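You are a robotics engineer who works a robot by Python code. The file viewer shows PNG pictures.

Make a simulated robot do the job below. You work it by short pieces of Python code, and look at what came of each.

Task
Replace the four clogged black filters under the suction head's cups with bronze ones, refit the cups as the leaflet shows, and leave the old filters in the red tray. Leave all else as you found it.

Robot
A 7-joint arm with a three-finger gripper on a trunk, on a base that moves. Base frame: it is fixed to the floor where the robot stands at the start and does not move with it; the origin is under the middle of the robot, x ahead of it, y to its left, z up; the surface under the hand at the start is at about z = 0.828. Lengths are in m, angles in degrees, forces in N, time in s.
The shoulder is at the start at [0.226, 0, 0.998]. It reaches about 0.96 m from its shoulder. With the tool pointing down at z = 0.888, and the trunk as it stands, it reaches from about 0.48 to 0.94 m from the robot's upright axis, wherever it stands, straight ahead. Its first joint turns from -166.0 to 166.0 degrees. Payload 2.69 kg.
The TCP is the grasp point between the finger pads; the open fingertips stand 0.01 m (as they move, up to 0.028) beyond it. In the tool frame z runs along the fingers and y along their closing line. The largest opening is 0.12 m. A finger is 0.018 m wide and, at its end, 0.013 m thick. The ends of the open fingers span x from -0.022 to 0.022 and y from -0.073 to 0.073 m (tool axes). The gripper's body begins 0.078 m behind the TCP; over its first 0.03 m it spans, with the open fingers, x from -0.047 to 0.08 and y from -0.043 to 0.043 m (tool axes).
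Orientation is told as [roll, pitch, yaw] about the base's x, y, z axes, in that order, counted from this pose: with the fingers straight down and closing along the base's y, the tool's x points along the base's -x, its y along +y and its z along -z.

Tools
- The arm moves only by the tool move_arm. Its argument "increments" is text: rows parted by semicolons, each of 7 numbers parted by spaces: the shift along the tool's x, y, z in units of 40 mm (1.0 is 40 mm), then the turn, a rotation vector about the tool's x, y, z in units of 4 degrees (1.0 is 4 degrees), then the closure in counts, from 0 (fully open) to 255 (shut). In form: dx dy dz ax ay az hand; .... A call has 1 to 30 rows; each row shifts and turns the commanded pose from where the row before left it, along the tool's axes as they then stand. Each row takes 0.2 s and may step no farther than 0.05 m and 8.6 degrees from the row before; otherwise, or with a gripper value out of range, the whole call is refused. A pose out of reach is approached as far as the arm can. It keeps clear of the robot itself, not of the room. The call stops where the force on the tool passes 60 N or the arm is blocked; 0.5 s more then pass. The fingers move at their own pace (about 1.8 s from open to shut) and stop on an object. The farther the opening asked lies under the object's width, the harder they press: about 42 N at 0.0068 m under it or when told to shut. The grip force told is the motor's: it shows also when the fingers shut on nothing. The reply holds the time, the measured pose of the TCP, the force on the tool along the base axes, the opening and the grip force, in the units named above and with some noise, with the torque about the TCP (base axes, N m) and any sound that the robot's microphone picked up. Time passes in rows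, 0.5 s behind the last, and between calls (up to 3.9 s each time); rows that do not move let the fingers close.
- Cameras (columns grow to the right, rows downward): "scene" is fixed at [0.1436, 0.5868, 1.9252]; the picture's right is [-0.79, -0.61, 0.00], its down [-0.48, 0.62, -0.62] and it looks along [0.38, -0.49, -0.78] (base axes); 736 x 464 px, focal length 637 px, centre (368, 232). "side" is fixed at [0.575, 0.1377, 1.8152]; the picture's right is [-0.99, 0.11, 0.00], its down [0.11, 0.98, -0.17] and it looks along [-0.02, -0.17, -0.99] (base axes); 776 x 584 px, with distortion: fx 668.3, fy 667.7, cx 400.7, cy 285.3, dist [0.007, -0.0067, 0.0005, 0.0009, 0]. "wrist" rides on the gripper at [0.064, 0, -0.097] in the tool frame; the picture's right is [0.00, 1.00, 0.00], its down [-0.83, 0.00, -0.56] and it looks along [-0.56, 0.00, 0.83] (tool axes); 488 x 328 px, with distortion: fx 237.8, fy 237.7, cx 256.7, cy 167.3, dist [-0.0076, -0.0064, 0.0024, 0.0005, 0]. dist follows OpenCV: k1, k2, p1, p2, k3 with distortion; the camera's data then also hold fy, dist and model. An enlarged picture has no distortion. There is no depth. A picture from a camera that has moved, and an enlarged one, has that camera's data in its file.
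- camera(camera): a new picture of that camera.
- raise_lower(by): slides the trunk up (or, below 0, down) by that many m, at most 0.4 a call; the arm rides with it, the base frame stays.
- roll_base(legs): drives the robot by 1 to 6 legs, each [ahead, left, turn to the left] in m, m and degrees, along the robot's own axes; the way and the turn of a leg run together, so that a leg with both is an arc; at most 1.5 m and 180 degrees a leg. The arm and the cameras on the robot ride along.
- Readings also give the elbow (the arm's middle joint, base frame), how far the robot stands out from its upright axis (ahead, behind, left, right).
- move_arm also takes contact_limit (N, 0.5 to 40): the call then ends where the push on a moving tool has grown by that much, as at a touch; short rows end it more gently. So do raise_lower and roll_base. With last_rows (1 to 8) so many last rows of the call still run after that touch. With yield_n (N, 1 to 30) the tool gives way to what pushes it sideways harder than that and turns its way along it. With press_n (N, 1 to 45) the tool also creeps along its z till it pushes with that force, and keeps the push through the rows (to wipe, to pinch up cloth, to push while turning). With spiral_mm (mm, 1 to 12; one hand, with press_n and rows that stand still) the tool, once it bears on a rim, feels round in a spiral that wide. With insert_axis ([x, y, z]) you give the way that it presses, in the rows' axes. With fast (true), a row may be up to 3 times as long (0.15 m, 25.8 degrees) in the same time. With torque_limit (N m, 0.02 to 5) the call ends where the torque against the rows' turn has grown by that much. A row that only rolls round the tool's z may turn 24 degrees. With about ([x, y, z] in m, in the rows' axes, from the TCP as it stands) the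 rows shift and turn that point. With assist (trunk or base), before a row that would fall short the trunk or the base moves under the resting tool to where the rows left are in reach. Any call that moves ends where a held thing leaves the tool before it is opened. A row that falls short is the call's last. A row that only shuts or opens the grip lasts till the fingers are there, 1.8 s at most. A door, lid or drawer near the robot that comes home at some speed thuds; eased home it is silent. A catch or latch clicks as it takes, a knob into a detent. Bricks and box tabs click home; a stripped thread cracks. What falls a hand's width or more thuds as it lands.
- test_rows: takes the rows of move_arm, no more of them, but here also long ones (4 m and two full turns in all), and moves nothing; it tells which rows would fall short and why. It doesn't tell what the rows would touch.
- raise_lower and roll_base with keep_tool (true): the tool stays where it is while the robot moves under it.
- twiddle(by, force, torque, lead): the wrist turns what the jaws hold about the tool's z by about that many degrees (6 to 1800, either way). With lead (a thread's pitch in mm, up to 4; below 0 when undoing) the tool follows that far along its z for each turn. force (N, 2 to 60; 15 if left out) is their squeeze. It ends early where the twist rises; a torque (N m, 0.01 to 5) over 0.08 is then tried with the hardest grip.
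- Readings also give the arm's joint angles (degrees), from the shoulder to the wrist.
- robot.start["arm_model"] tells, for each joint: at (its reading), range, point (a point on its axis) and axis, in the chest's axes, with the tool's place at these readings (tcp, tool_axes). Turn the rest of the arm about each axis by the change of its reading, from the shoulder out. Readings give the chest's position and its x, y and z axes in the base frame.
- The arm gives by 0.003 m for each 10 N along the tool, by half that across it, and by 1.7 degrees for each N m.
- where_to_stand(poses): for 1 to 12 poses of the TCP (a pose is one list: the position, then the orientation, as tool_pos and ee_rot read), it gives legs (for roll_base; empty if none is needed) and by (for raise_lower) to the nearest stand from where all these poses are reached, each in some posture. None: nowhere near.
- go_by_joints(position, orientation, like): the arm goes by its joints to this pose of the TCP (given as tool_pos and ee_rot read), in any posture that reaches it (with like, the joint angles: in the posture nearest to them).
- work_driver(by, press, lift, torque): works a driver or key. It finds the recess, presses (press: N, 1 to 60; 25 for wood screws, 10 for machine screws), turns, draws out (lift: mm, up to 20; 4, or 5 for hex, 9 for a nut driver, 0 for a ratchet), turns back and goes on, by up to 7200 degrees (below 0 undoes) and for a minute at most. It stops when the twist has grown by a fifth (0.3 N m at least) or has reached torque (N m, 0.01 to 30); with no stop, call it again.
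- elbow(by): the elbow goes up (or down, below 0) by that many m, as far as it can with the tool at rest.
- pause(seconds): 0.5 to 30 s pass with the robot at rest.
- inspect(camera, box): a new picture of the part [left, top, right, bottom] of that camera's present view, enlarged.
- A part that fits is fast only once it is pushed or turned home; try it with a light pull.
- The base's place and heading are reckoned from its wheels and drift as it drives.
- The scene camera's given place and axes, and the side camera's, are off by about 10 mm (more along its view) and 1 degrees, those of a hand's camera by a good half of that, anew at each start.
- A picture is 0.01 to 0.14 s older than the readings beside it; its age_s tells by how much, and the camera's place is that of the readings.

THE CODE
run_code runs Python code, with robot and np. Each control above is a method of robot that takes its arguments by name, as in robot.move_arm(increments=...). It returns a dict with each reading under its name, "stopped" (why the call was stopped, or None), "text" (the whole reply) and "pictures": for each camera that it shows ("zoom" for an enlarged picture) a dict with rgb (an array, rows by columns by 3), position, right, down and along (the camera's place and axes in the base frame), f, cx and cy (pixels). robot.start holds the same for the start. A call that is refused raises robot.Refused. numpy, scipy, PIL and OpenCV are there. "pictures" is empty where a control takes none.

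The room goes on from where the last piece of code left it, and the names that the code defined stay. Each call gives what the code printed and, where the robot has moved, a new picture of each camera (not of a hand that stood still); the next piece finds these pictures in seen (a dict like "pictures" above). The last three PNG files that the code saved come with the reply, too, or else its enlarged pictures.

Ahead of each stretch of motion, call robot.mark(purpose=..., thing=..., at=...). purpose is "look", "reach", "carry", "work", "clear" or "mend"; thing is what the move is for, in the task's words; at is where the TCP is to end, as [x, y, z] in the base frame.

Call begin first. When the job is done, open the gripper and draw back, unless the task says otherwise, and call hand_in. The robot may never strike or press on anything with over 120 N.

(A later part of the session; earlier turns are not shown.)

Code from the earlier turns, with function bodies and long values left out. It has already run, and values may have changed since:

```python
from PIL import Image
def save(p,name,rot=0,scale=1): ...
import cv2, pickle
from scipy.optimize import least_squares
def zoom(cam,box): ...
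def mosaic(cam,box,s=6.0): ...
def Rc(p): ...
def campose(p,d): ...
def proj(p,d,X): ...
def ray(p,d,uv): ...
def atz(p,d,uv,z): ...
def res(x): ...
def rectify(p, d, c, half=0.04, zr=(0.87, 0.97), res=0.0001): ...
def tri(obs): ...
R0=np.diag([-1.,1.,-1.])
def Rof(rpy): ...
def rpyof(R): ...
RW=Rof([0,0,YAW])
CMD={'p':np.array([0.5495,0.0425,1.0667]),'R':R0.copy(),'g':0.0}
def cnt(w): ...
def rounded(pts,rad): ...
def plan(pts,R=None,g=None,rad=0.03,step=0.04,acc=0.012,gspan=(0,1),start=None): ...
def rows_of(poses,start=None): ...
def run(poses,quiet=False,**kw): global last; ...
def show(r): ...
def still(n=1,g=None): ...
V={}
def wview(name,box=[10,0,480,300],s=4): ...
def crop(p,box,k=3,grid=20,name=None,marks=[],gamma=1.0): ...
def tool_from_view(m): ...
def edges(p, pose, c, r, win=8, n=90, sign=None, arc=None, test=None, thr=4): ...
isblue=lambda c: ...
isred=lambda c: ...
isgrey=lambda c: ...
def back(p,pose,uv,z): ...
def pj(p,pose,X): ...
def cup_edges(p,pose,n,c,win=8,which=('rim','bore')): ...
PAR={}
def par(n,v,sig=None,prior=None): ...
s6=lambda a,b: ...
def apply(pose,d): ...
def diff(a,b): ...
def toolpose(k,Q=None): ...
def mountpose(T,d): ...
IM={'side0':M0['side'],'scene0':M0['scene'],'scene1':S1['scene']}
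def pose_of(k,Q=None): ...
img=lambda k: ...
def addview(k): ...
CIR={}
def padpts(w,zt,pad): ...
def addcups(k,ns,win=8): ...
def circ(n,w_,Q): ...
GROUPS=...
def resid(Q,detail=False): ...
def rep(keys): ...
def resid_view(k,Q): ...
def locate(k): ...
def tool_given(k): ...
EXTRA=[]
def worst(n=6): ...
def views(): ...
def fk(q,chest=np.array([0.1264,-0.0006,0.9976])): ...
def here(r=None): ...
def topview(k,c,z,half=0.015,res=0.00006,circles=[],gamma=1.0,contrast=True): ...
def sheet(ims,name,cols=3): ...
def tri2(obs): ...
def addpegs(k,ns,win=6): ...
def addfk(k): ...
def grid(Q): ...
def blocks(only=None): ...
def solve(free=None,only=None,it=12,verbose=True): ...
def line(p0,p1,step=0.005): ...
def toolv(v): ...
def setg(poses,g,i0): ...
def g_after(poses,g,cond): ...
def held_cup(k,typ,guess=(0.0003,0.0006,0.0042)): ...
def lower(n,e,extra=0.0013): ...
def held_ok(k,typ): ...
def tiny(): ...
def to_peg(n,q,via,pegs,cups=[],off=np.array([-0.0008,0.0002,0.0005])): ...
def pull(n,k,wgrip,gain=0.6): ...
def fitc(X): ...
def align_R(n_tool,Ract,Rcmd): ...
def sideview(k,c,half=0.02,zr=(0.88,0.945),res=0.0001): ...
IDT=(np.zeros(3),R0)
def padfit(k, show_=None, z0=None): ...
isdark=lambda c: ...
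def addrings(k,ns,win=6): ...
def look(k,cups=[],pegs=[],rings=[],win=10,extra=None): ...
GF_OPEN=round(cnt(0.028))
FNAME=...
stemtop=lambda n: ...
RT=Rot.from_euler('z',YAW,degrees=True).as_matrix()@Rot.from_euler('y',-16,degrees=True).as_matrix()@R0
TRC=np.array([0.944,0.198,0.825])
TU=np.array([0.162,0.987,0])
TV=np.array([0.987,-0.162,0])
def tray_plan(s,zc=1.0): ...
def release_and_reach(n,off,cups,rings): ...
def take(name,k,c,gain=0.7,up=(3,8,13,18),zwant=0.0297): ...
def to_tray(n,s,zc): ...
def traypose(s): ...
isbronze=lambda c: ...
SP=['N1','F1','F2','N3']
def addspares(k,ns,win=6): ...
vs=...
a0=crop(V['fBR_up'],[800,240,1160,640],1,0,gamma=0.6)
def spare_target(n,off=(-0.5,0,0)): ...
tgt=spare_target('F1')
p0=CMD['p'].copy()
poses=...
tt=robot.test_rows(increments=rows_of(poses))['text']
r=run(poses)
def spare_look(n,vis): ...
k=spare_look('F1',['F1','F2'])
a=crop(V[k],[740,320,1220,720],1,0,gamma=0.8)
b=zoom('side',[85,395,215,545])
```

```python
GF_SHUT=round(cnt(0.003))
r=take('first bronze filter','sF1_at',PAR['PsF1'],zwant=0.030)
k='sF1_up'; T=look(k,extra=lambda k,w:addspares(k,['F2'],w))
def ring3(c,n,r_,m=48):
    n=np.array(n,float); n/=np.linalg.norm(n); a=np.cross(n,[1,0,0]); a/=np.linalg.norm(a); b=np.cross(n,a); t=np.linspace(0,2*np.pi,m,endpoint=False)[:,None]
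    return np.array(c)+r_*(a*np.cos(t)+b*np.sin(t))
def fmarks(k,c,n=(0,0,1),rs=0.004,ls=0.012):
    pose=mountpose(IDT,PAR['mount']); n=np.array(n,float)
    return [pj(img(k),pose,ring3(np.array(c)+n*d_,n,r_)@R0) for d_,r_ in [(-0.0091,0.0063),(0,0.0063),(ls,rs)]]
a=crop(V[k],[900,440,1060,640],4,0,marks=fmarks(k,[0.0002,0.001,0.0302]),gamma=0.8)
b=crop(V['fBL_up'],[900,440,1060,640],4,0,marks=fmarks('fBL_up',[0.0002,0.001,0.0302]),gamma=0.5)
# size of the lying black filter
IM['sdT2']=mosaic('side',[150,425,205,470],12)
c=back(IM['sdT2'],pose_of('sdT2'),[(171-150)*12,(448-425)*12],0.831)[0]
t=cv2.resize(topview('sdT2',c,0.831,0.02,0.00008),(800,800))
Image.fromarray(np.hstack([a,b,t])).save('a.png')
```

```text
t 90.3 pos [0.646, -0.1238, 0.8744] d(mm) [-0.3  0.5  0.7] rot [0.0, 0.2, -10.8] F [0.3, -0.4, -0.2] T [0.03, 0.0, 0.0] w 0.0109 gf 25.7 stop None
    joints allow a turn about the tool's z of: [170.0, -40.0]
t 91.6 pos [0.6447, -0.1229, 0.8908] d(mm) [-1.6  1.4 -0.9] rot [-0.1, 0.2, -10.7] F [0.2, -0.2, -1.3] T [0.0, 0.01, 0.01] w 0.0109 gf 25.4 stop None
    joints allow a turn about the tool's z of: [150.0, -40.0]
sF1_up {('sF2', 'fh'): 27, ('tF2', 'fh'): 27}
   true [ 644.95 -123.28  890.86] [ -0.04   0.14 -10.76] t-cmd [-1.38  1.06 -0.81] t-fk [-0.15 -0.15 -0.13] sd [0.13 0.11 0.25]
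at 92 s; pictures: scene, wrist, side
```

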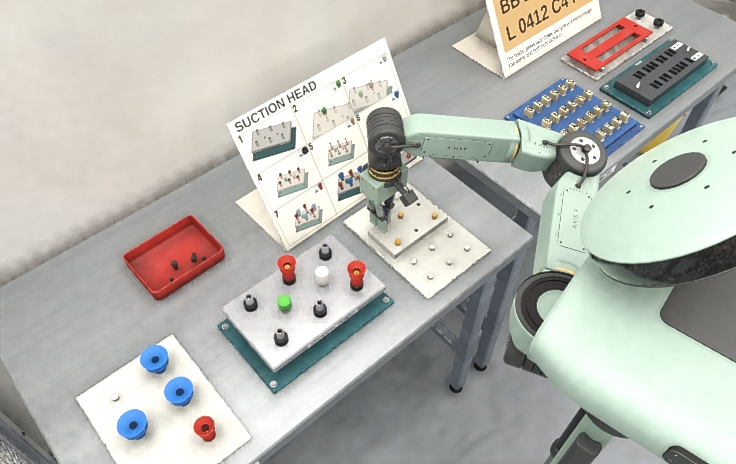

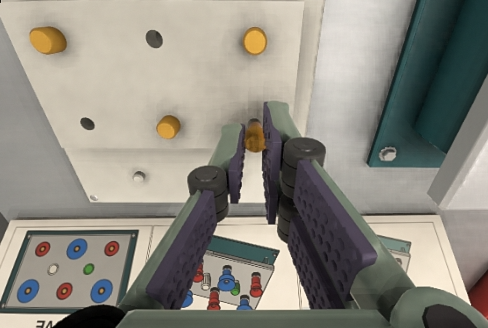

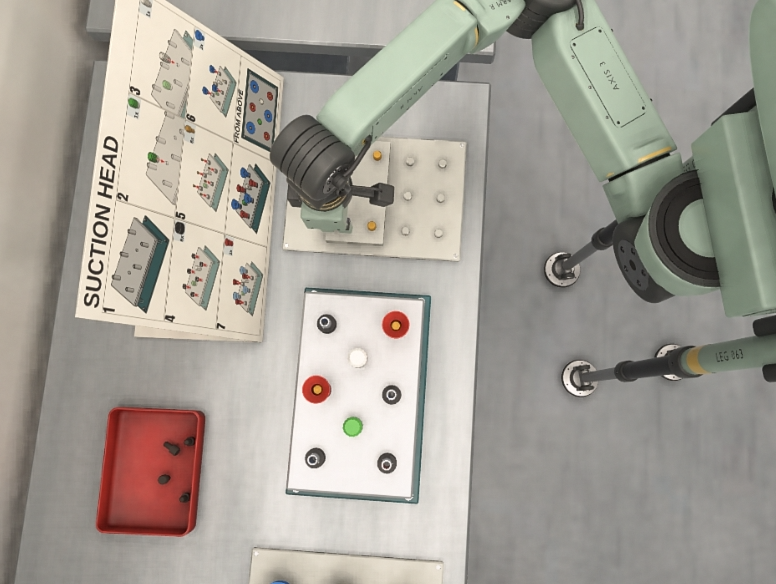

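View /workdir/runs/start0/a.png

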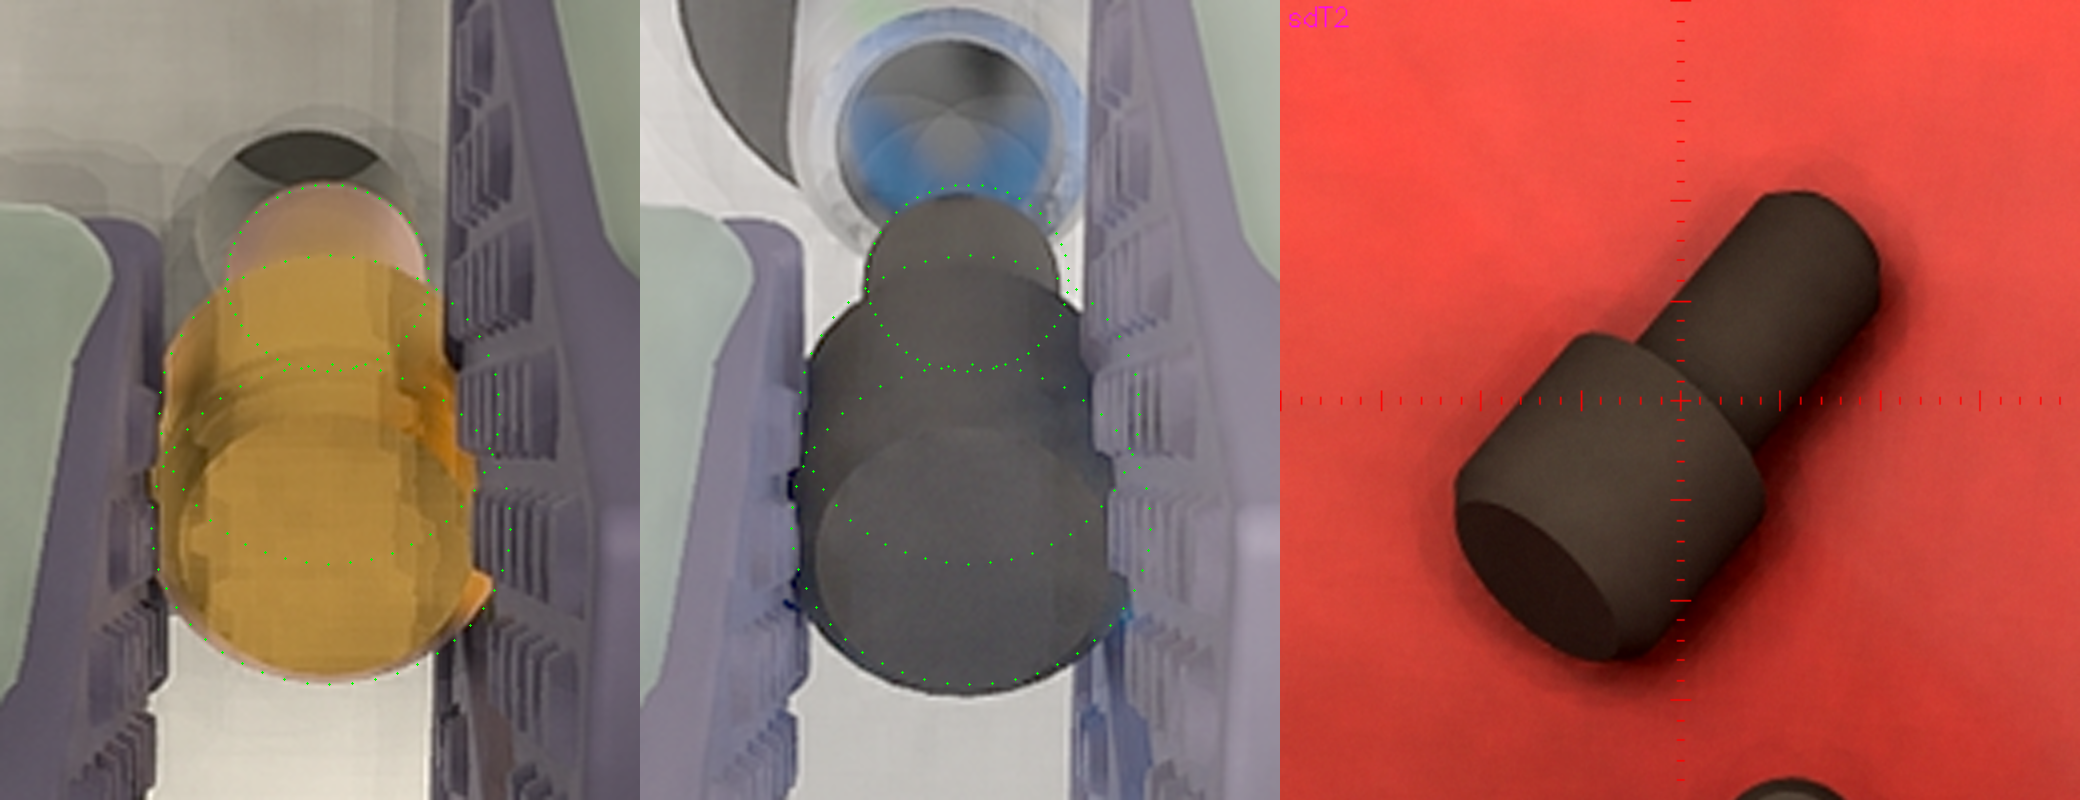

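```python
def held_filter(k,z0=0.0302):
    p=img(k); pose=mountpose(IDT,PAR['mount']); x=np.array([0.0002,0.0009,0,0])
    def geo(x):
        n=np.array([x[2],x[3],1.]); n/=np.linalg.norm(n); c=np.array([x[0],x[1],z0]); return c,n
    for win in (7,3):
        c,n=geo(x)
        e1=edges(p,pose,R0@(c-n*0.0091),0.0063,win=win,n=120,arc=(0,48),test=lambda a,b:a[0]>a[2]*1.3 and (a[0]/max(a[2],1))>1.25*(b[0]/max(b[2],1)),thr=3)
        e2=edges(p,pose,R0@(c+n*0.012),0.0039,win=win,n=90,arc=(105,180),test=lambda a,b:(a[0]/max(a[2],1))>1.12*(b[0]/max(b[2],1)),thr=3)
        def f(x):
            c,n=geo(x); out=[]; N=R0@n
            for e,cc,r_ in ((e1,R0@(c-n*0.0091),0.0063),(e2,R0@(c+n*0.012),0.0039)):
                if len(e)==0: continue
                v=back(p,pose,e,-1)-pose[0]; X=pose[0]+v*(((cc-pose[0])@N)/(v@N))[:,None]; out.append((np.linalg.norm(X-cc,axis=1)-r_)/0.0001)
            return np.r_[np.concatenate(out),x[2:]/0.05,(x[:2]-[0.0002,0.0009])/0.001]
        s=least_squares(f,x,x_scale=[0.001]*2+[0.02]*2,loss='soft_l1'); x=s.x
    c,n=geo(x); print(k,'held foot',np.round(c*1000,2),'tip',np.round((c+n*0.012)*1000,2),len(e1),len(e2),'res %.2f'%np.median(np.abs(s.fun)))
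    return c,c+n*0.012
HF=held_filter('sF1_up')
def to_stem(n,name,via,cups,rings,off,zc=1.0):
    tgt=stemtop(n)+[0,0,0.0035]-RW@HF[1]-np.array(off)/1000; p0=CMD['p'].copy()
    robot.mark(purpose='carry',thing=name+' into its stem',at=list(map(float,tgt-[0,0,0.0155])))
    r=run(plan([[p0[0],p0[1],0.945]]+via+[[tgt[0],tgt[1],zc],tgt],rad=[0.04]+[0.05]*len(via)+[0.022],acc=0.010))
    assert r['stopped'] is None and r['width']>0.009
    k='n'+n+'_above'; T=look(k,cups=cups,rings=rings); h=held_filter(k,HF[0][2]); e=T[0]+T[1]@h[1]-stemtop(n); print('tip - hole',e*1000)
    mk=fmarks(k,h[0],(h[1]-h[0])/0.012,0.0039)+[pj(V[k],pose_of(k),ring3(stemtop(n),[0,0,1],0.0055))]
    crop(V[k],[880,370,1080,640],3,0,'a.png',marks=mk,gamma=0.8)
    return e
e=to_stem('BR','first bronze filter',[[0.655,-0.065,1.0]],['RM'],['BR','RM'],[-0.6,0.5,0.0])
```

```text
sF1_up held foot [ 0.35  0.91 30.2 ] tip [ 0.44  0.9  42.2 ] 29 37 res 0.18
t 94.1 pos [0.6728, 0.03, 0.9682] d(mm) [-1.1  2.  -0.2] rot [0.0, 0.1, -10.7] F [-0.3, -0.1, -0.1] T [0.03, 0.0, 0.01] w 0.0109 gf 26.0 stop None
    joints allow a turn about the tool's z of: [290.0, -60.0]
nBR_above {('RM', 'rim'): 55, ('RM', 'bore'): 33, ('gBR', 'ring'): 35, ('gRM', 'ring'): 21}
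   true [672.3   29.25 968.79] [ -0.02   0.1  -10.78] t-cmd [-1.57  1.22  0.37] t-fk [-0.41 -0.26  0.66] sd [0.06 0.07 0.07]
nBR_above held foot [ 0.47  0.79 30.2 ] tip [ 0.39  0.92 42.2 ] 31 37 res 0.50
tip - hole [-0.9938  0.7233  3.873 ]
at 94 s; pictures: scene, wrist, side, a.png
```

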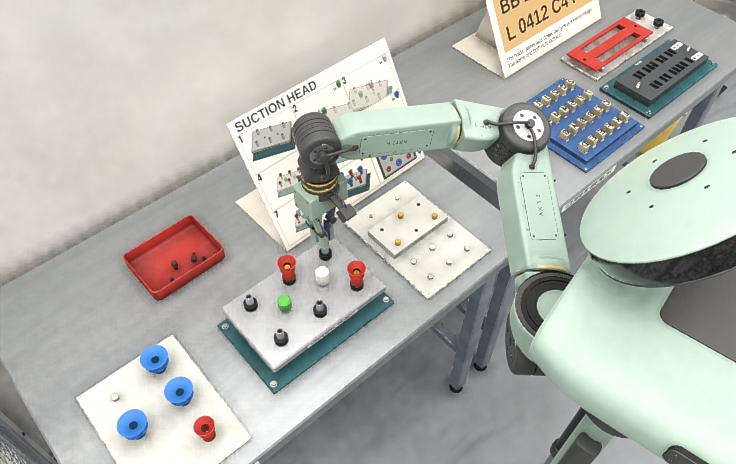

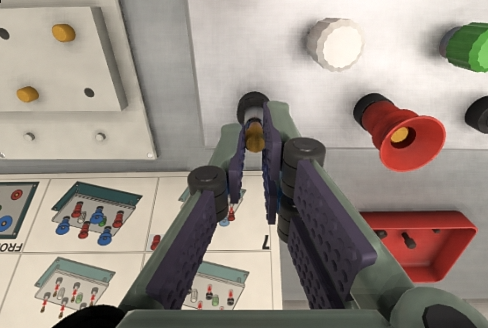

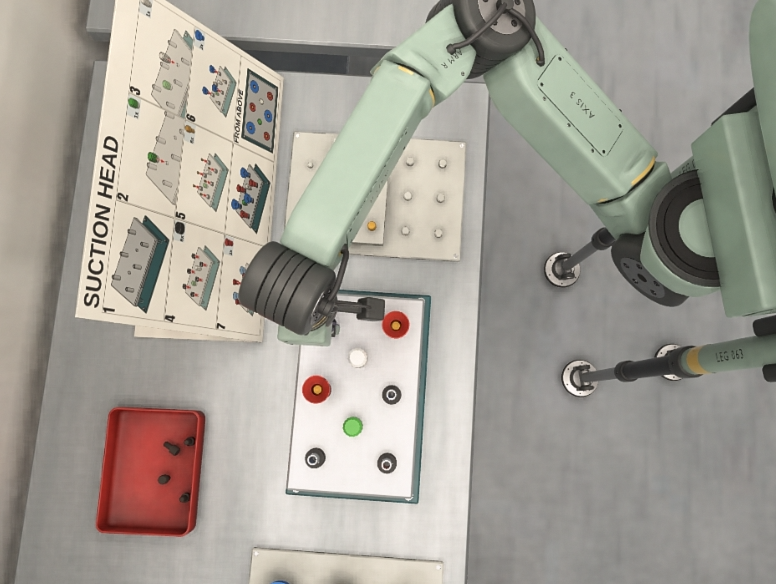

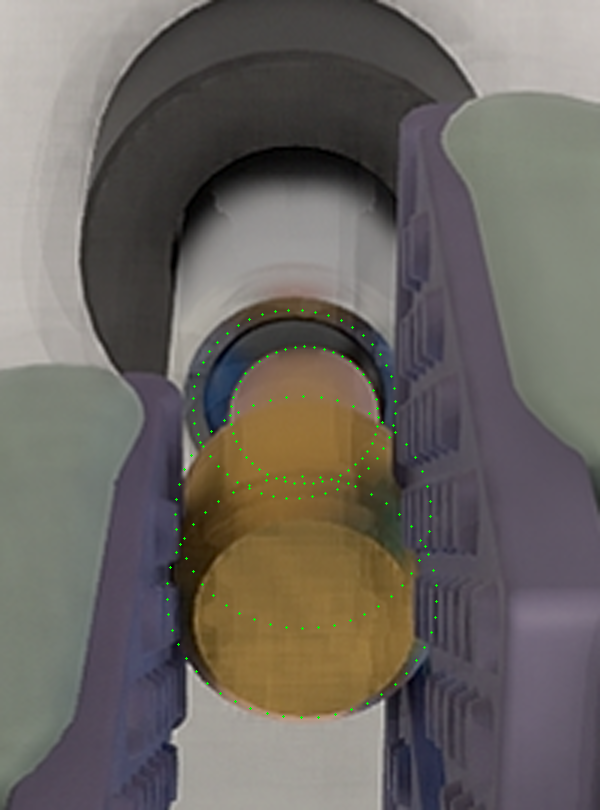

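```python
def insert(n,name,e,cups,rings,gain=0.8,extra=0.0010):
    p0=CMD['p'].copy(); d=np.array([-e[0],-e[1],0])*gain; p1=p0+d+[0,0,-0.002]; p2=p0+d+[0,0,-e[2]-0.012-extra]
    robot.mark(purpose='carry',thing=name+' into its stem',at=list(map(float,p2)))
    r=run(line(p0,p1)+line(p1,p2,0.003),contact_limit=6)
    k='n'+n+'_in'; T=look(k,cups=cups,rings=rings); c=HF[0]; ee=T[0]+T[1]@c-stemtop(n); print('foot - stem top',ee*1000)
    mk=fmarks(k,c)[:2]+[pj(V[k],pose_of(k),ring3(stemtop(n),[0,0,1],0.007))]
    crop(V[k],[880,370,1080,640],2,0,'a.png',marks=mk,gamma=0.8)
    return ee
ee=insert('BR','first bronze filter',e,['RM'],['BR','RM'])
```

```text
t 95.5 pos [0.6734, 0.0285, 0.9527] d(mm) [-1.3  1.1  1.2] rot [0.0, 0.3, -10.6] F [-3.7, -0.9, 2.3] T [-0.02, 0.11, -0.01] w 0.0109 gf 26.2 stop None
    joints allow a turn about the tool's z of: [290.0, -60.0]
nBR_in {('RM', 'rim'): 55, ('RM', 'bore'): 35, ('gBR', 'ring'): 31, ('gRM', 'ring'): 19}
   true [673.39  28.89 953.39] [ -0.08   0.28 -10.71] t-cmd [-1.27  1.44  1.85] t-fk [-0.21 -0.59  1.35] sd [0.05 0.05 0.07]
foot - stem top [0.0552 0.334  0.477 ]
at 96 s; pictures: scene, wrist, side, a.png
```

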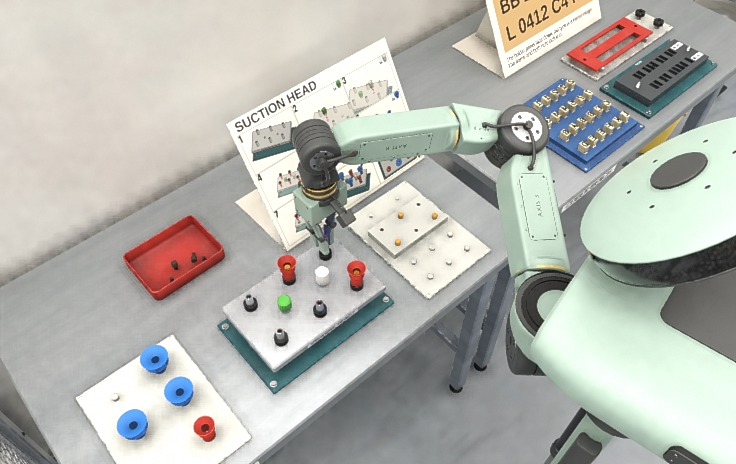

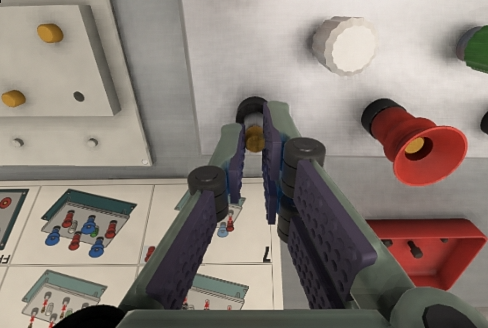

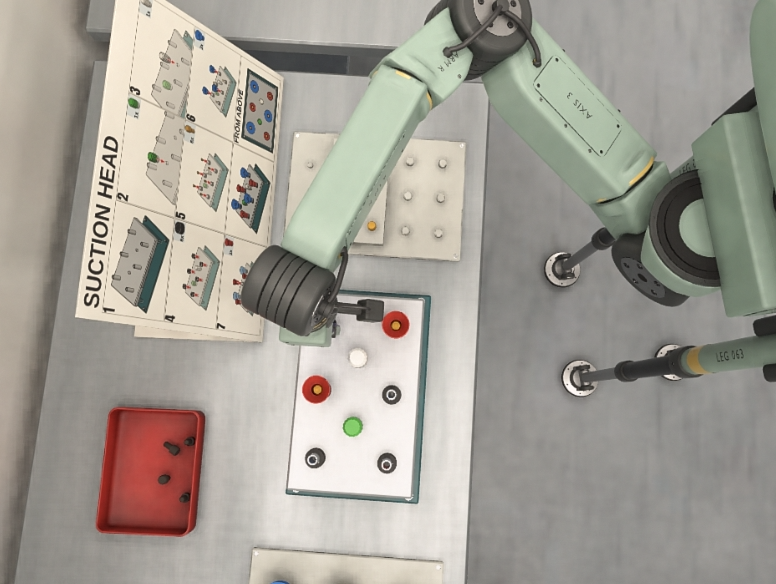

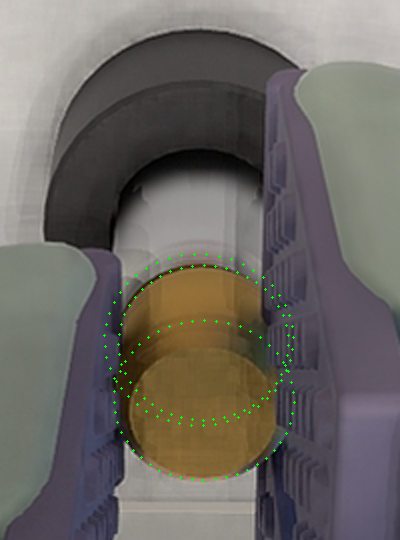

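```python
def check_filters(ns,name='b.png'):
    IM['scF']=mosaic('scene',[235,228,345,355]); out=[]
    for n in ns:
        c=stemtop(n); im,put=sideview('scF',c,half=0.012,zr=(0.905,0.945),res=0.0001)
        put(c+[0,0,0.0091],0.0063); put(c,0.0063); out.append(im)
    return np.hstack(out)
def next_spare(n,name,via,vis,off=(-0.7,0.3,-0.8)):
    robot.mark(purpose='clear',thing='fitted bronze filter',at=list(map(float,CMD['p'])))
    r=run(still(1,GF_OPEN))
    tgt=spare_target(n,off)-[0,0,0.001]; p0=CMD['p'].copy()
    robot.mark(purpose='reach',thing=name,at=list(map(float,tgt)))
    poses=plan([[p0[0],p0[1],1.0]]+via+[[tgt[0],tgt[1],0.94],tgt],R=RW,rad=[0.025]+[0.05]*len(via)+[0.04])
    r=run(poses); return spare_look(n,vis)
k=next_spare('N1','second bronze filter',[[0.625,-0.07,0.99]],['N1','F2'])
Image.fromarray(np.hstack([crop(V[k],[740,320,1220,720],1,0,gamma=0.8),check_filters(['BR'])])).save('a.png')
```

```text
t 96.7 pos [0.6733, 0.0284, 0.9527] d(mm) [-1.4  1.   1.2] rot [-0.1, 0.2, -10.8] F [0.2, -0.1, -0.1] T [-0.01, 0.0, 0.0] w 0.0278 gf 0.0 stop None
    mean force: [-0.45, -0.25, -0.19] | joints allow a turn about the tool's z of: [290.0, -60.0]
t 99.2 pos [0.5962, -0.1133, 0.8735] d(mm) [-1.   1.5 -0.1] rot [-0.1, 0.2, -10.7] F [-0.7, -0.9, 1.1] T [0.04, 0.0, 0.03] w 0.0278 gf 0.0 stop None
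    joints allow a turn about the tool's z of: [120.0, -50.0]
sN1_at {('sN1', 'fh'): 18, ('tN1', 'fh'): 23}
   true [ 596.15 -112.84  872.39] [  0.02   0.2  -10.77] t-cmd [-1.02  1.95 -1.2 ] t-fk [-0.27 -0.29  0.85] sd [0.14 0.05 0.26]
spare foot in tool [-0.5286 -0.5748 30.1007]
at 99 s; pictures: scene, wrist, side, a.png
```

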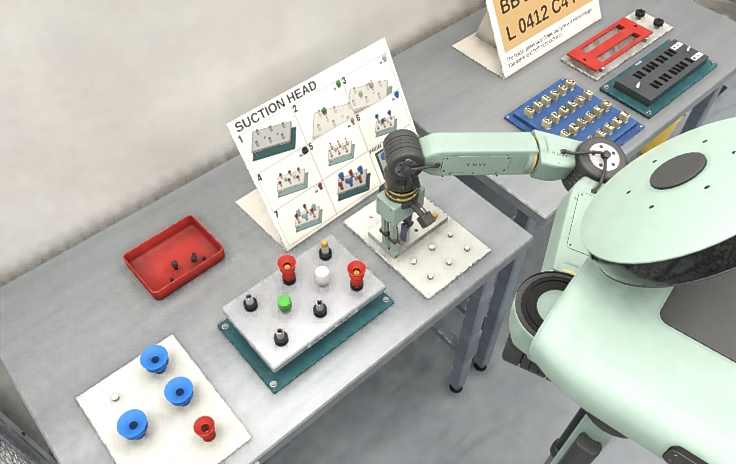

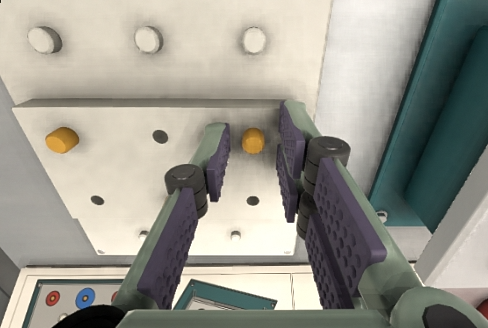

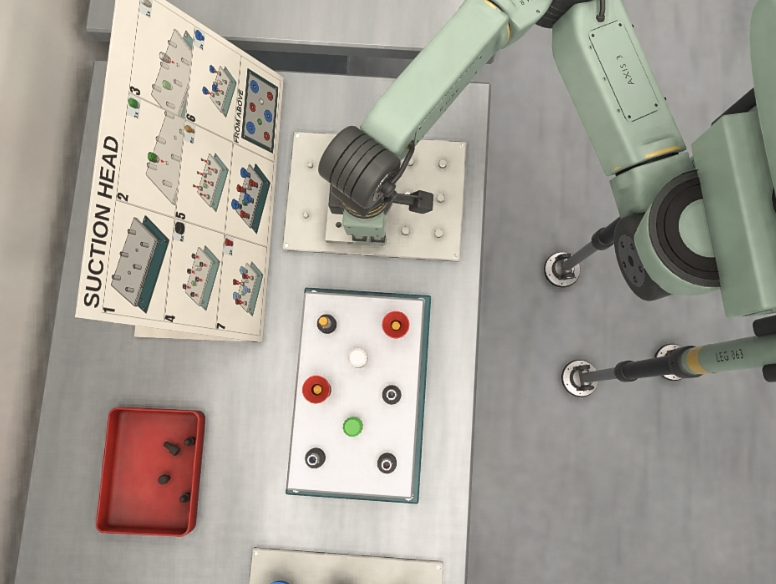

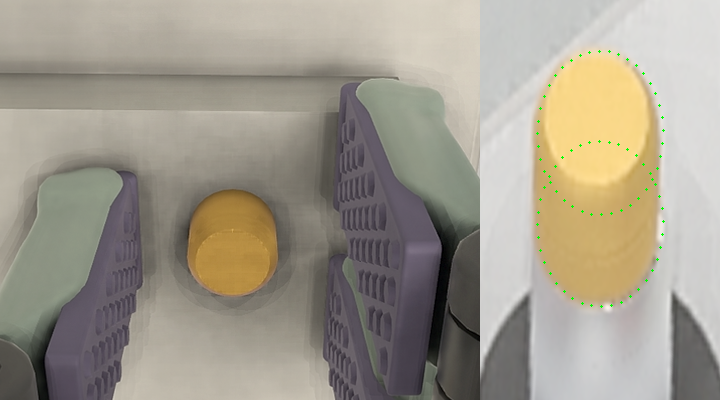

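```python
def pick_spare(n,name):
    k='s'+n+'_at'; T=toolpose(k); z0=(T[1].T@(PAR['Ps'+n]-T[0]))[2]
    r=take(name,k,PAR['Ps'+n],zwant=0.030,gain=0.8)
    if abs(z0-0.030)>0.0006: z0=0.030
    k='s'+n+'_up'; wview(k); addview(k); addfk(k); return held_filter(k,z0)
HF=pick_spare('N1','second bronze filter')
e=to_stem('BM','second bronze filter',[[0.596,-0.04,1.012]],['RM','RR'],['BM','RL','RR'],[-0.9,0.4,0.4],zc=1.012)
```

```text
t 99.9 pos [0.597, -0.1143, 0.8718] d(mm) [-0.5  1.8 -1.8] rot [-0.1, 0.2, -10.7] F [0.3, -0.4, -0.5] T [-0.02, 0.0, 0.02] w 0.0112 gf 21.4 stop None
    joints allow a turn about the tool's z of: [120.0, -50.0]
t 101.1 pos [0.5977, -0.1151, 0.8892] d(mm) [ 0.2  1.  -2.4] rot [0.0, 0.1, -10.7] F [0.4, 0.7, 0.3] T [0.03, 0.0, -0.01] w 0.0108 gf 33.5 stop None
    joints allow a turn about the tool's z of: [100.0, -50.0]
sN1_up held foot [-0.2   1.09 30.1 ] tip [-0.19  0.86 42.1 ] 28 30 res 0.39
t 103.9 pos [0.596, 0.135, 0.9666] d(mm) [-0.3  0.2 -1.5] rot [-0.1, 0.1, -10.9] F [-0.5, 0.8, 0.2] T [0.0, -0.04, -0.03] w 0.0108 gf 33.2 stop None
    joints allow a turn about the tool's z of: [270.0, -80.0]
nBM_above {('RM', 'rim'): 55, ('RM', 'bore'): 33, ('RR', 'rim'): 53, ('RR', 'bore'): 33, ('gBM', 'ring'): 35, ('gRL', 'ring'): 22, ('gRR', 'ring'): 38}
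   true [595.26 136.36 966.9 ] [  0.02   0.16 -10.78] t-cmd [-1.07  1.55 -1.2 ] t-fk [ 0.06 -0.33  0.4 ] sd [0.02 0.05 0.04]
nBM_above held foot [-0.34  0.84 30.1 ] tip [-0.17  0.94 42.1 ] 32 37 res 0.35
tip - hole [-0.29    1.27    1.9007]
at 104 s; pictures: scene, wrist, side, a.png
```

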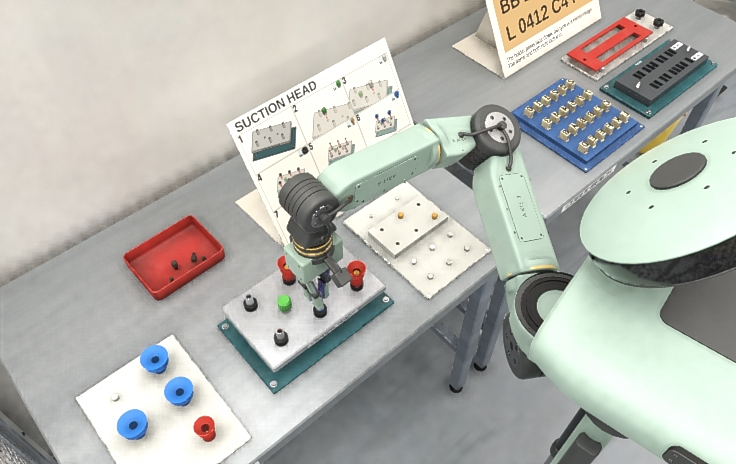

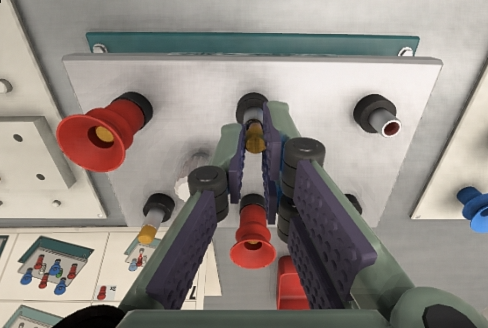

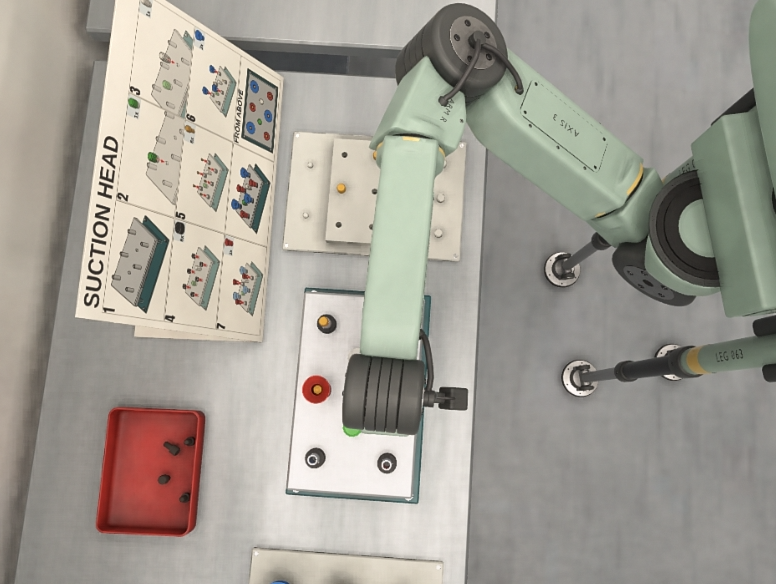

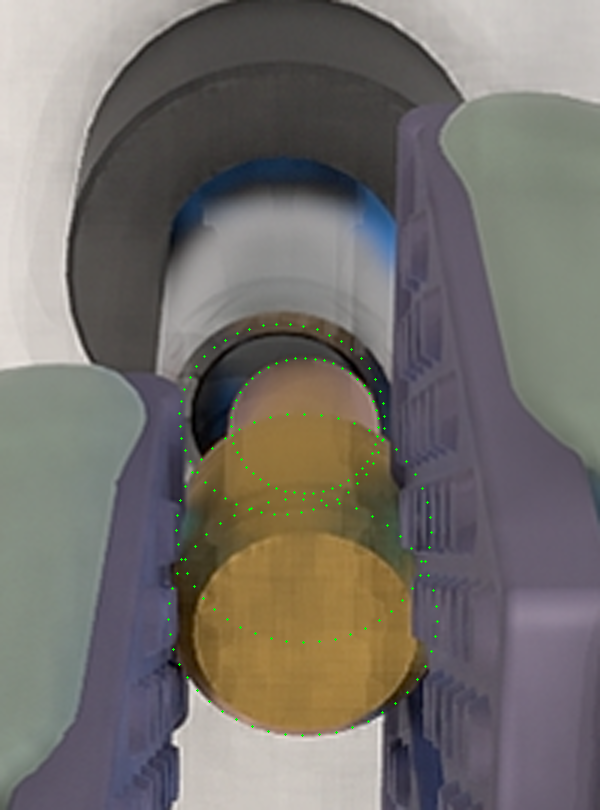

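```python
HF=held_filter('nBM_above',0.0291); T=toolpose('nBM_above'); e=T[0]+T[1]@HF[1]-stemtop('BM'); print(e*1000)
e[0]+=0.0003
ee=insert('BM','second bronze filter',e,['RM','RR'],['BM','RL','RR'],extra=0.0015)
```

```text
nBM_above held foot [ 0.18  0.86 29.1 ] tip [ 0.24  0.93 41.1 ] 29 37 res 0.22
[-0.6865  1.3276  2.901 ]
t 105.4 pos [0.596, 0.1352, 0.9526] d(mm) [-0.6  1.5  0.9] rot [-0.1, 0.0, -10.9] F [0.8, 1.3, 2.0] T [0.03, 0.0, 0.0] w 0.0108 gf 33.3 stop None
    joints allow a turn about the tool's z of: [270.0, -80.0]
nBM_in {('RM', 'rim'): 42, ('RM', 'bore'): 29, ('RR', 'rim'): 54, ('RR', 'bore'): 35, ('gBM', 'ring'): 30, ('gRL', 'ring'): 15, ('gRR', 'ring'): 39}
   true [595.91 135.13 952.26] [ -0.01   0.12 -10.77] t-cmd [-0.73  1.38  0.56] t-fk [0.11 0.   0.72] sd [0.02 0.04 0.04]
foot - stem top [ 0.0595 -0.0025  0.254 ]
at 105 s; pictures: scene, wrist, side, a.png
```

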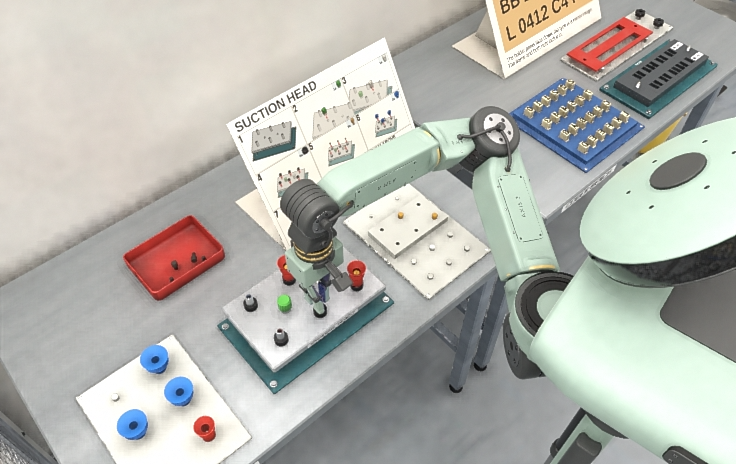

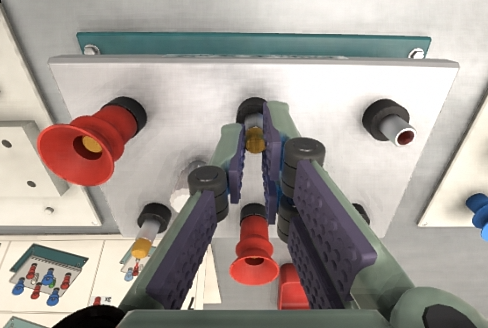

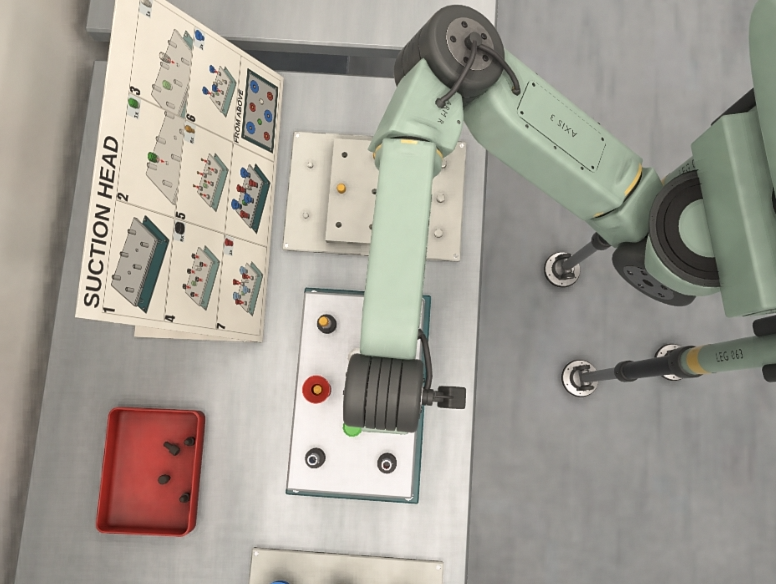

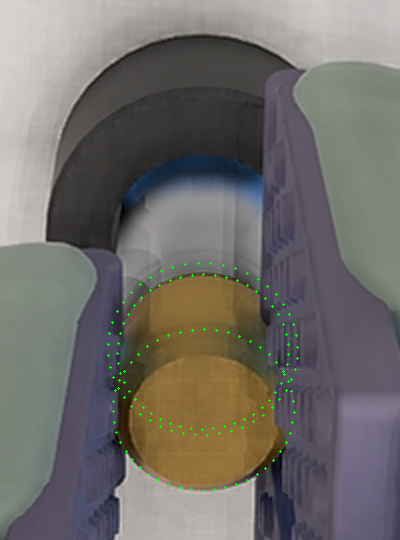

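```python
def held_filter2(k):
    z=0.030
    import io,contextlib
    for i in range(2):
        with contextlib.redirect_stdout(io.StringIO()): h=held_filter(k,z)
        z+=((h[0][0]+h[1][0])/2-0.0003)/0.48*0.8; z=float(np.clip(z,0.028,0.032))
    return held_filter(k,z)
def pick_spare(n,name):
    k='s'+n+'_at'
    r=take(name,k,PAR['Ps'+n],zwant=0.0302,gain=0.8)
    k='s'+n+'_up'; wview(k); addview(k); addfk(k); return held_filter2(k)
k=next_spare('F2','third bronze filter',[[0.62,-0.08,1.005]],['F2','N3'],off=(-0.9,1.5,-1.5))
chk=check_filters(['BR','BM'])
T=toolpose(k); v=T[1].T@(PAR['PsF2']-T[0]); assert np.hypot(v[0],v[1]-0.001)<0.003 and abs(v[2]-0.030)<0.003
HF=pick_spare('F2','third bronze filter')
e=to_stem('BL','third bronze filter',[[0.65,-0.07,1.012]],['RM'],['BL','RM'],[-1.0,1.2,-0.8],zc=1.012)
a=np.array(Image.open('a.png'))[:800]; Image.fromarray(np.hstack([a,cv2.resize(chk,None,fx=2,fy=2)])).save('a.png')
```

```text
t 106.1 pos [0.5969, 0.1352, 0.9508] d(mm) [ 0.3  1.5 -0.9] rot [0.0, 0.0, -10.9] F [0.8, 0.6, 0.9] T [-0.01, 0.0, 0.03] w 0.0276 gf 0.5 stop None
    mean force: [-0.09, -0.05, 0.73] | joints allow a turn about the tool's z of: [270.0, -80.0]
t 109.5 pos [0.6345, -0.1787, 0.8713] d(mm) [-1.5  0.9 -2.8] rot [-0.1, 0.0, -10.9] F [0.2, -0.4, 0.5] T [-0.01, -0.02, 0.02] w 0.0276 gf 0.1 stop None
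    joints allow a turn about the tool's z of: [120.0, -30.0]
sF2_at {('tF2', 'fh'): 12, ('sN3', 'fh'): 27, ('tN3', 'fh'): 25}
   true [ 633.53 -178.21  871.95] [ -0.     0.15 -10.78] t-cmd [-2.51  1.43 -2.12] t-fk [-0.77  0.45 -0.14] sd [0.05 0.08 0.14]
spare foot in tool [-1.4501  1.3739 29.88  ]
t 110.1 pos [0.6362, -0.1776, 0.8725] d(mm) [-1.2  2.  -1.6] rot [-0.1, 0.0, -10.9] F [0.1, -0.1, 0.3] T [0.02, 0.0, 0.01] w 0.012 gf 6.4 stop None
    joints allow a turn about the tool's z of: [120.0, -30.0]
t 111.2 pos [0.6374, -0.1764, 0.8906] d(mm) [ 0.   3.2 -1.5] rot [0.0, 0.1, -10.7] F [0.7, 0.6, -0.2] T [-0.02, 0.0, -0.01] w 0.0112 gf 27.4 stop None
    joints allow a turn about the tool's z of: [100.0, -30.0]
sF2_up held foot [ 0.17  0.77 29.1 ] tip [ 0.39  0.68 41.1 ] 30 37 res 0.14
t 114.8 pos [0.7072, 0.2055, 0.9669] d(mm) [-1.1  1.2 -1.4] rot [0.0, 0.1, -10.8] F [0.6, -0.6, 0.7] T [-0.02, 0.01, -0.02] w 0.0112 gf 27.4 stop None
    joints allow a turn about the tool's z of: [280.0, -70.0]
nBL_above {('RM', 'rim'): 49, ('RM', 'bore'): 33, ('gBL', 'ring'): 36, ('gRM', 'ring'): 39}
   true [707.26 205.04 967.06] [  0.04   0.12 -10.79] t-cmd [-1.05  0.76 -1.26] t-fk [-0.27  0.53  0.02] sd [0.06 0.06 0.06]
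nBL_above held foot [ 0.09  0.67 29.1 ] tip [ 0.35  0.67 41.1 ] 29 37 res 0.19
tip - hole [-0.0939 -0.4151  3.0383]
at 115 s; pictures: scene, wrist, side, a.png
```

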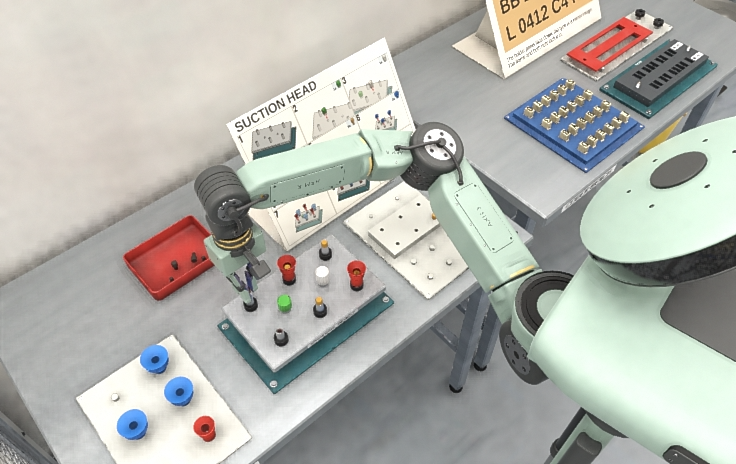

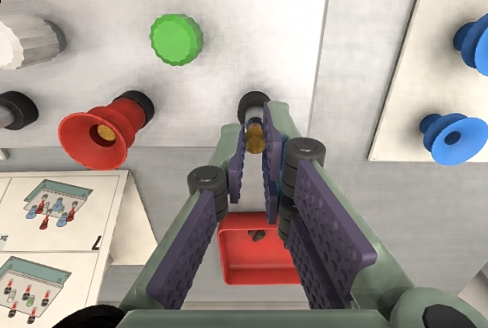

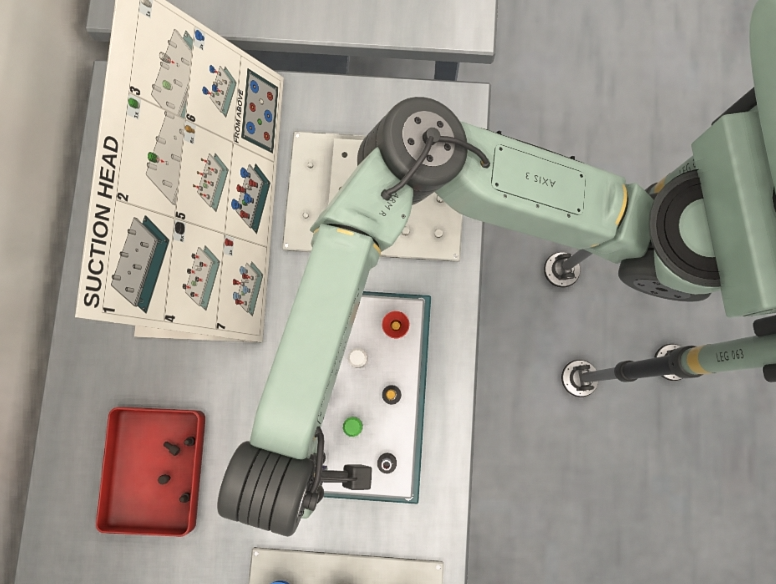

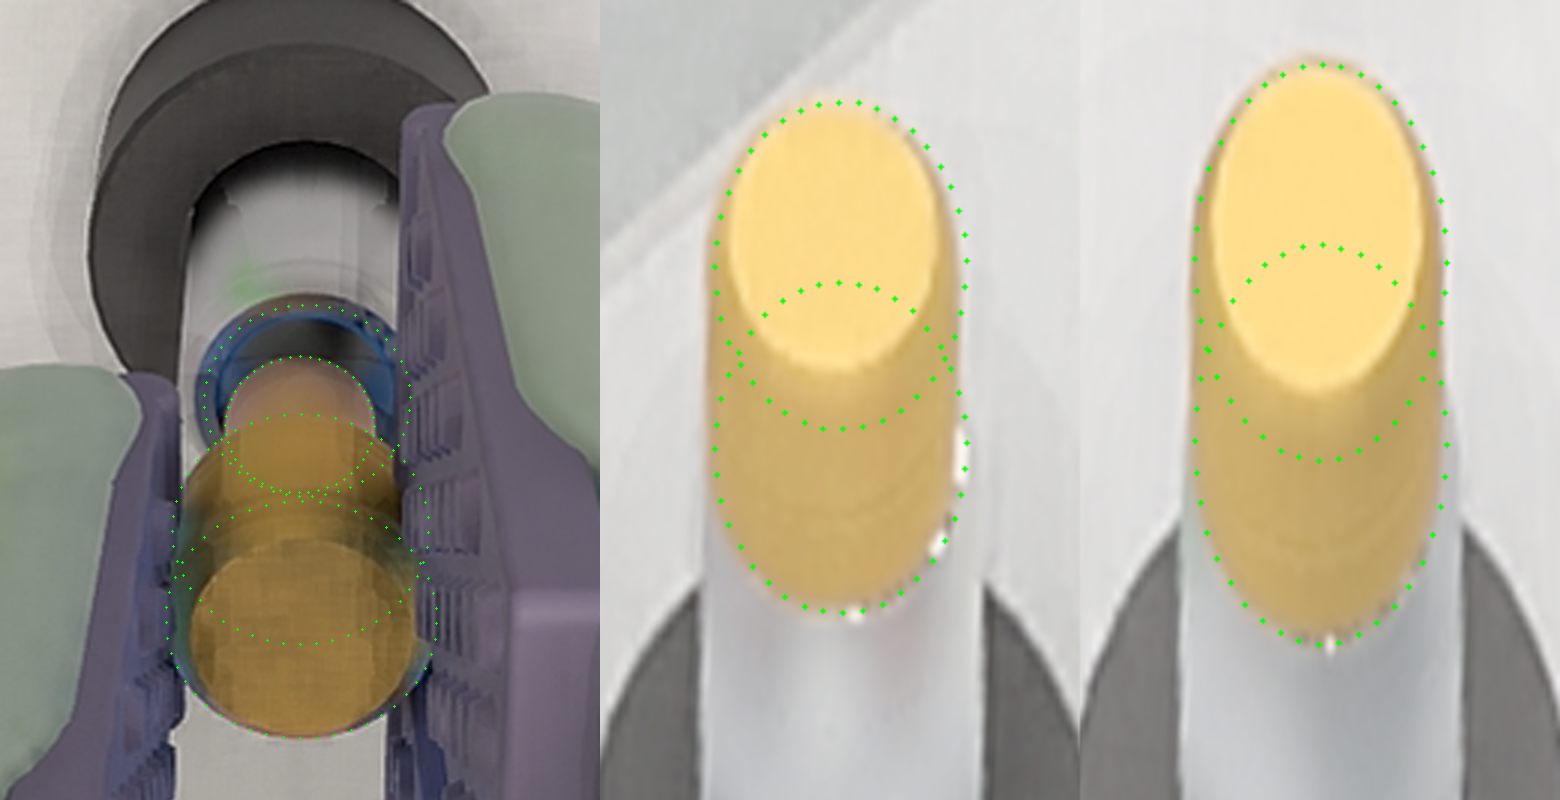

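```python
e[0]+=0.0002
ee=insert('BL','third bronze filter',e,['RM'],['BL','RM'],extra=0.0015)
assert abs(ee[2])<0.0012 and last['stopped'] is None
k=next_spare('N3','fourth bronze filter',[[0.60,-0.11,1.005]],['N3'],off=(-1.6,1.7,-2.0))
chk=check_filters(['BL'])
T=toolpose(k); v=T[1].T@(PAR['PsN3']-T[0]); assert np.hypot(v[0],v[1]-0.001)<0.003 and abs(v[2]-0.030)<0.003
HF=pick_spare('N3','fourth bronze filter')
e=to_stem('RL','fourth bronze filter',[[0.585,-0.10,1.012]],['RM'],['RL','BM','BL'],[-1.2,1.0,-1.2],zc=1.012)
a=np.array(Image.open('a.png'))[:800]; Image.fromarray(np.hstack([a,cv2.resize(chk,None,fx=2,fy=2)])).resize((810,600)).save('a.png')
```

```text
t 116.3 pos [0.7067, 0.2064, 0.9516] d(mm) [-1.5  1.8 -0.2] rot [0.0, 0.1, -10.8] F [0.1, -1.1, 1.2] T [0.0, -0.02, 0.02] w 0.0112 gf 26.3 stop None
    joints allow a turn about the tool's z of: [280.0, -70.0]
nBL_in {('RM', 'rim'): 53, ('RM', 'bore'): 35, ('gBL', 'ring'): 30, ('gRM', 'ring'): 39}
   true [707.24 205.42 952.43] [  0.03   0.07 -10.79] t-cmd [-0.98  0.81  0.65] t-fk [-0.07  0.67  0.6 ] sd [0.05 0.05 0.06]
foot - stem top [0.1413 0.0025 0.4071]
t 117.1 pos [0.7078, 0.2048, 0.9518] d(mm) [-0.4  0.2  0. ] rot [0.1, 0.1, -10.8] F [-0.8, 0.7, 0.0] T [-0.02, -0.01, -0.01] w 0.0279 gf 0.1 stop None
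    mean force: [-0.05, 0.14, 0.51] | joints allow a turn about the tool's z of: [280.0, -70.0]
t 120.9 pos [0.5779, -0.2217, 0.8738] d(mm) [ 0.6  2.7 -0.8] rot [0.0, 0.1, -10.8] F [-0.3, -0.5, 0.1] T [0.0, 0.01, 0.03] w 0.0279 gf 0.0 stop None
    joints allow a turn about the tool's z of: [100.0, -30.0]
sN3_at {('sN3', 'fh'): 16, ('tN3', 'fh'): 26}
   true [ 576.12 -222.59  873.19] [  0.     0.1  -10.78] t-cmd [-1.16  1.85 -1.37] t-fk [ 0.32 -0.76 -0.03] sd [0.14 0.05 0.26]
spare foot in tool [ 0.5499  0.7659 31.1303]
t 122.3 pos [0.5753, -0.2224, 0.8731] d(mm) [-1.7  2.2 -0.5] rot [0.0, 0.2, -10.7] F [0.7, 2.4, -0.2] T [-0.01, 0.03, 0.01] w 0.0108 gf 31.5 stop None
    joints allow a turn about the tool's z of: [100.0, -30.0]
t 123.5 pos [0.5765, -0.2229, 0.8927] d(mm) [-0.5  1.7  1.1] rot [0.1, 0.0, -10.8] F [0.8, -0.4, -0.7] T [-0.02, -0.02, -0.03] w 0.0108 gf 31.2 stop None
    joints allow a turn about the tool's z of: [80.0, -30.0]
sN3_up held foot [ 0.29  1.15 30.89] tip [ 0.35  1.26 42.89] 29 33 res 0.28
t 127.3 pos [0.6118, 0.2241, 0.9722] d(mm) [-2.3  2.   1.6] rot [0.1, 0.1, -10.8] F [0.6, 0.1, -0.3] T [0.01, -0.02, -0.02] w 0.0108 gf 31.0 stop None
    joints allow a turn about the tool's z of: [260.0, -90.0]
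nRL_above {('RM', 'rim'): 35, ('RM', 'bore'): 29, ('gRL', 'ring'): 37, ('gBM', 'ring'): 39, ('gBL', 'ring'): 28}
   true [613.01 224.01 970.93] [  0.08   0.15 -10.74] t-cmd [-1.13  1.93  0.36] t-fk [ 0.38 -0.43  0.96] sd [0.06 0.06 0.1 ]
nRL_above held foot [ 0.14  0.96 30.89] tip [ 0.33  1.14 42.89] 28 13 res 0.13
tip - hole [-0.0316  0.8857  5.0676]
at 127 s; pictures: scene, wrist, side, a.png
```

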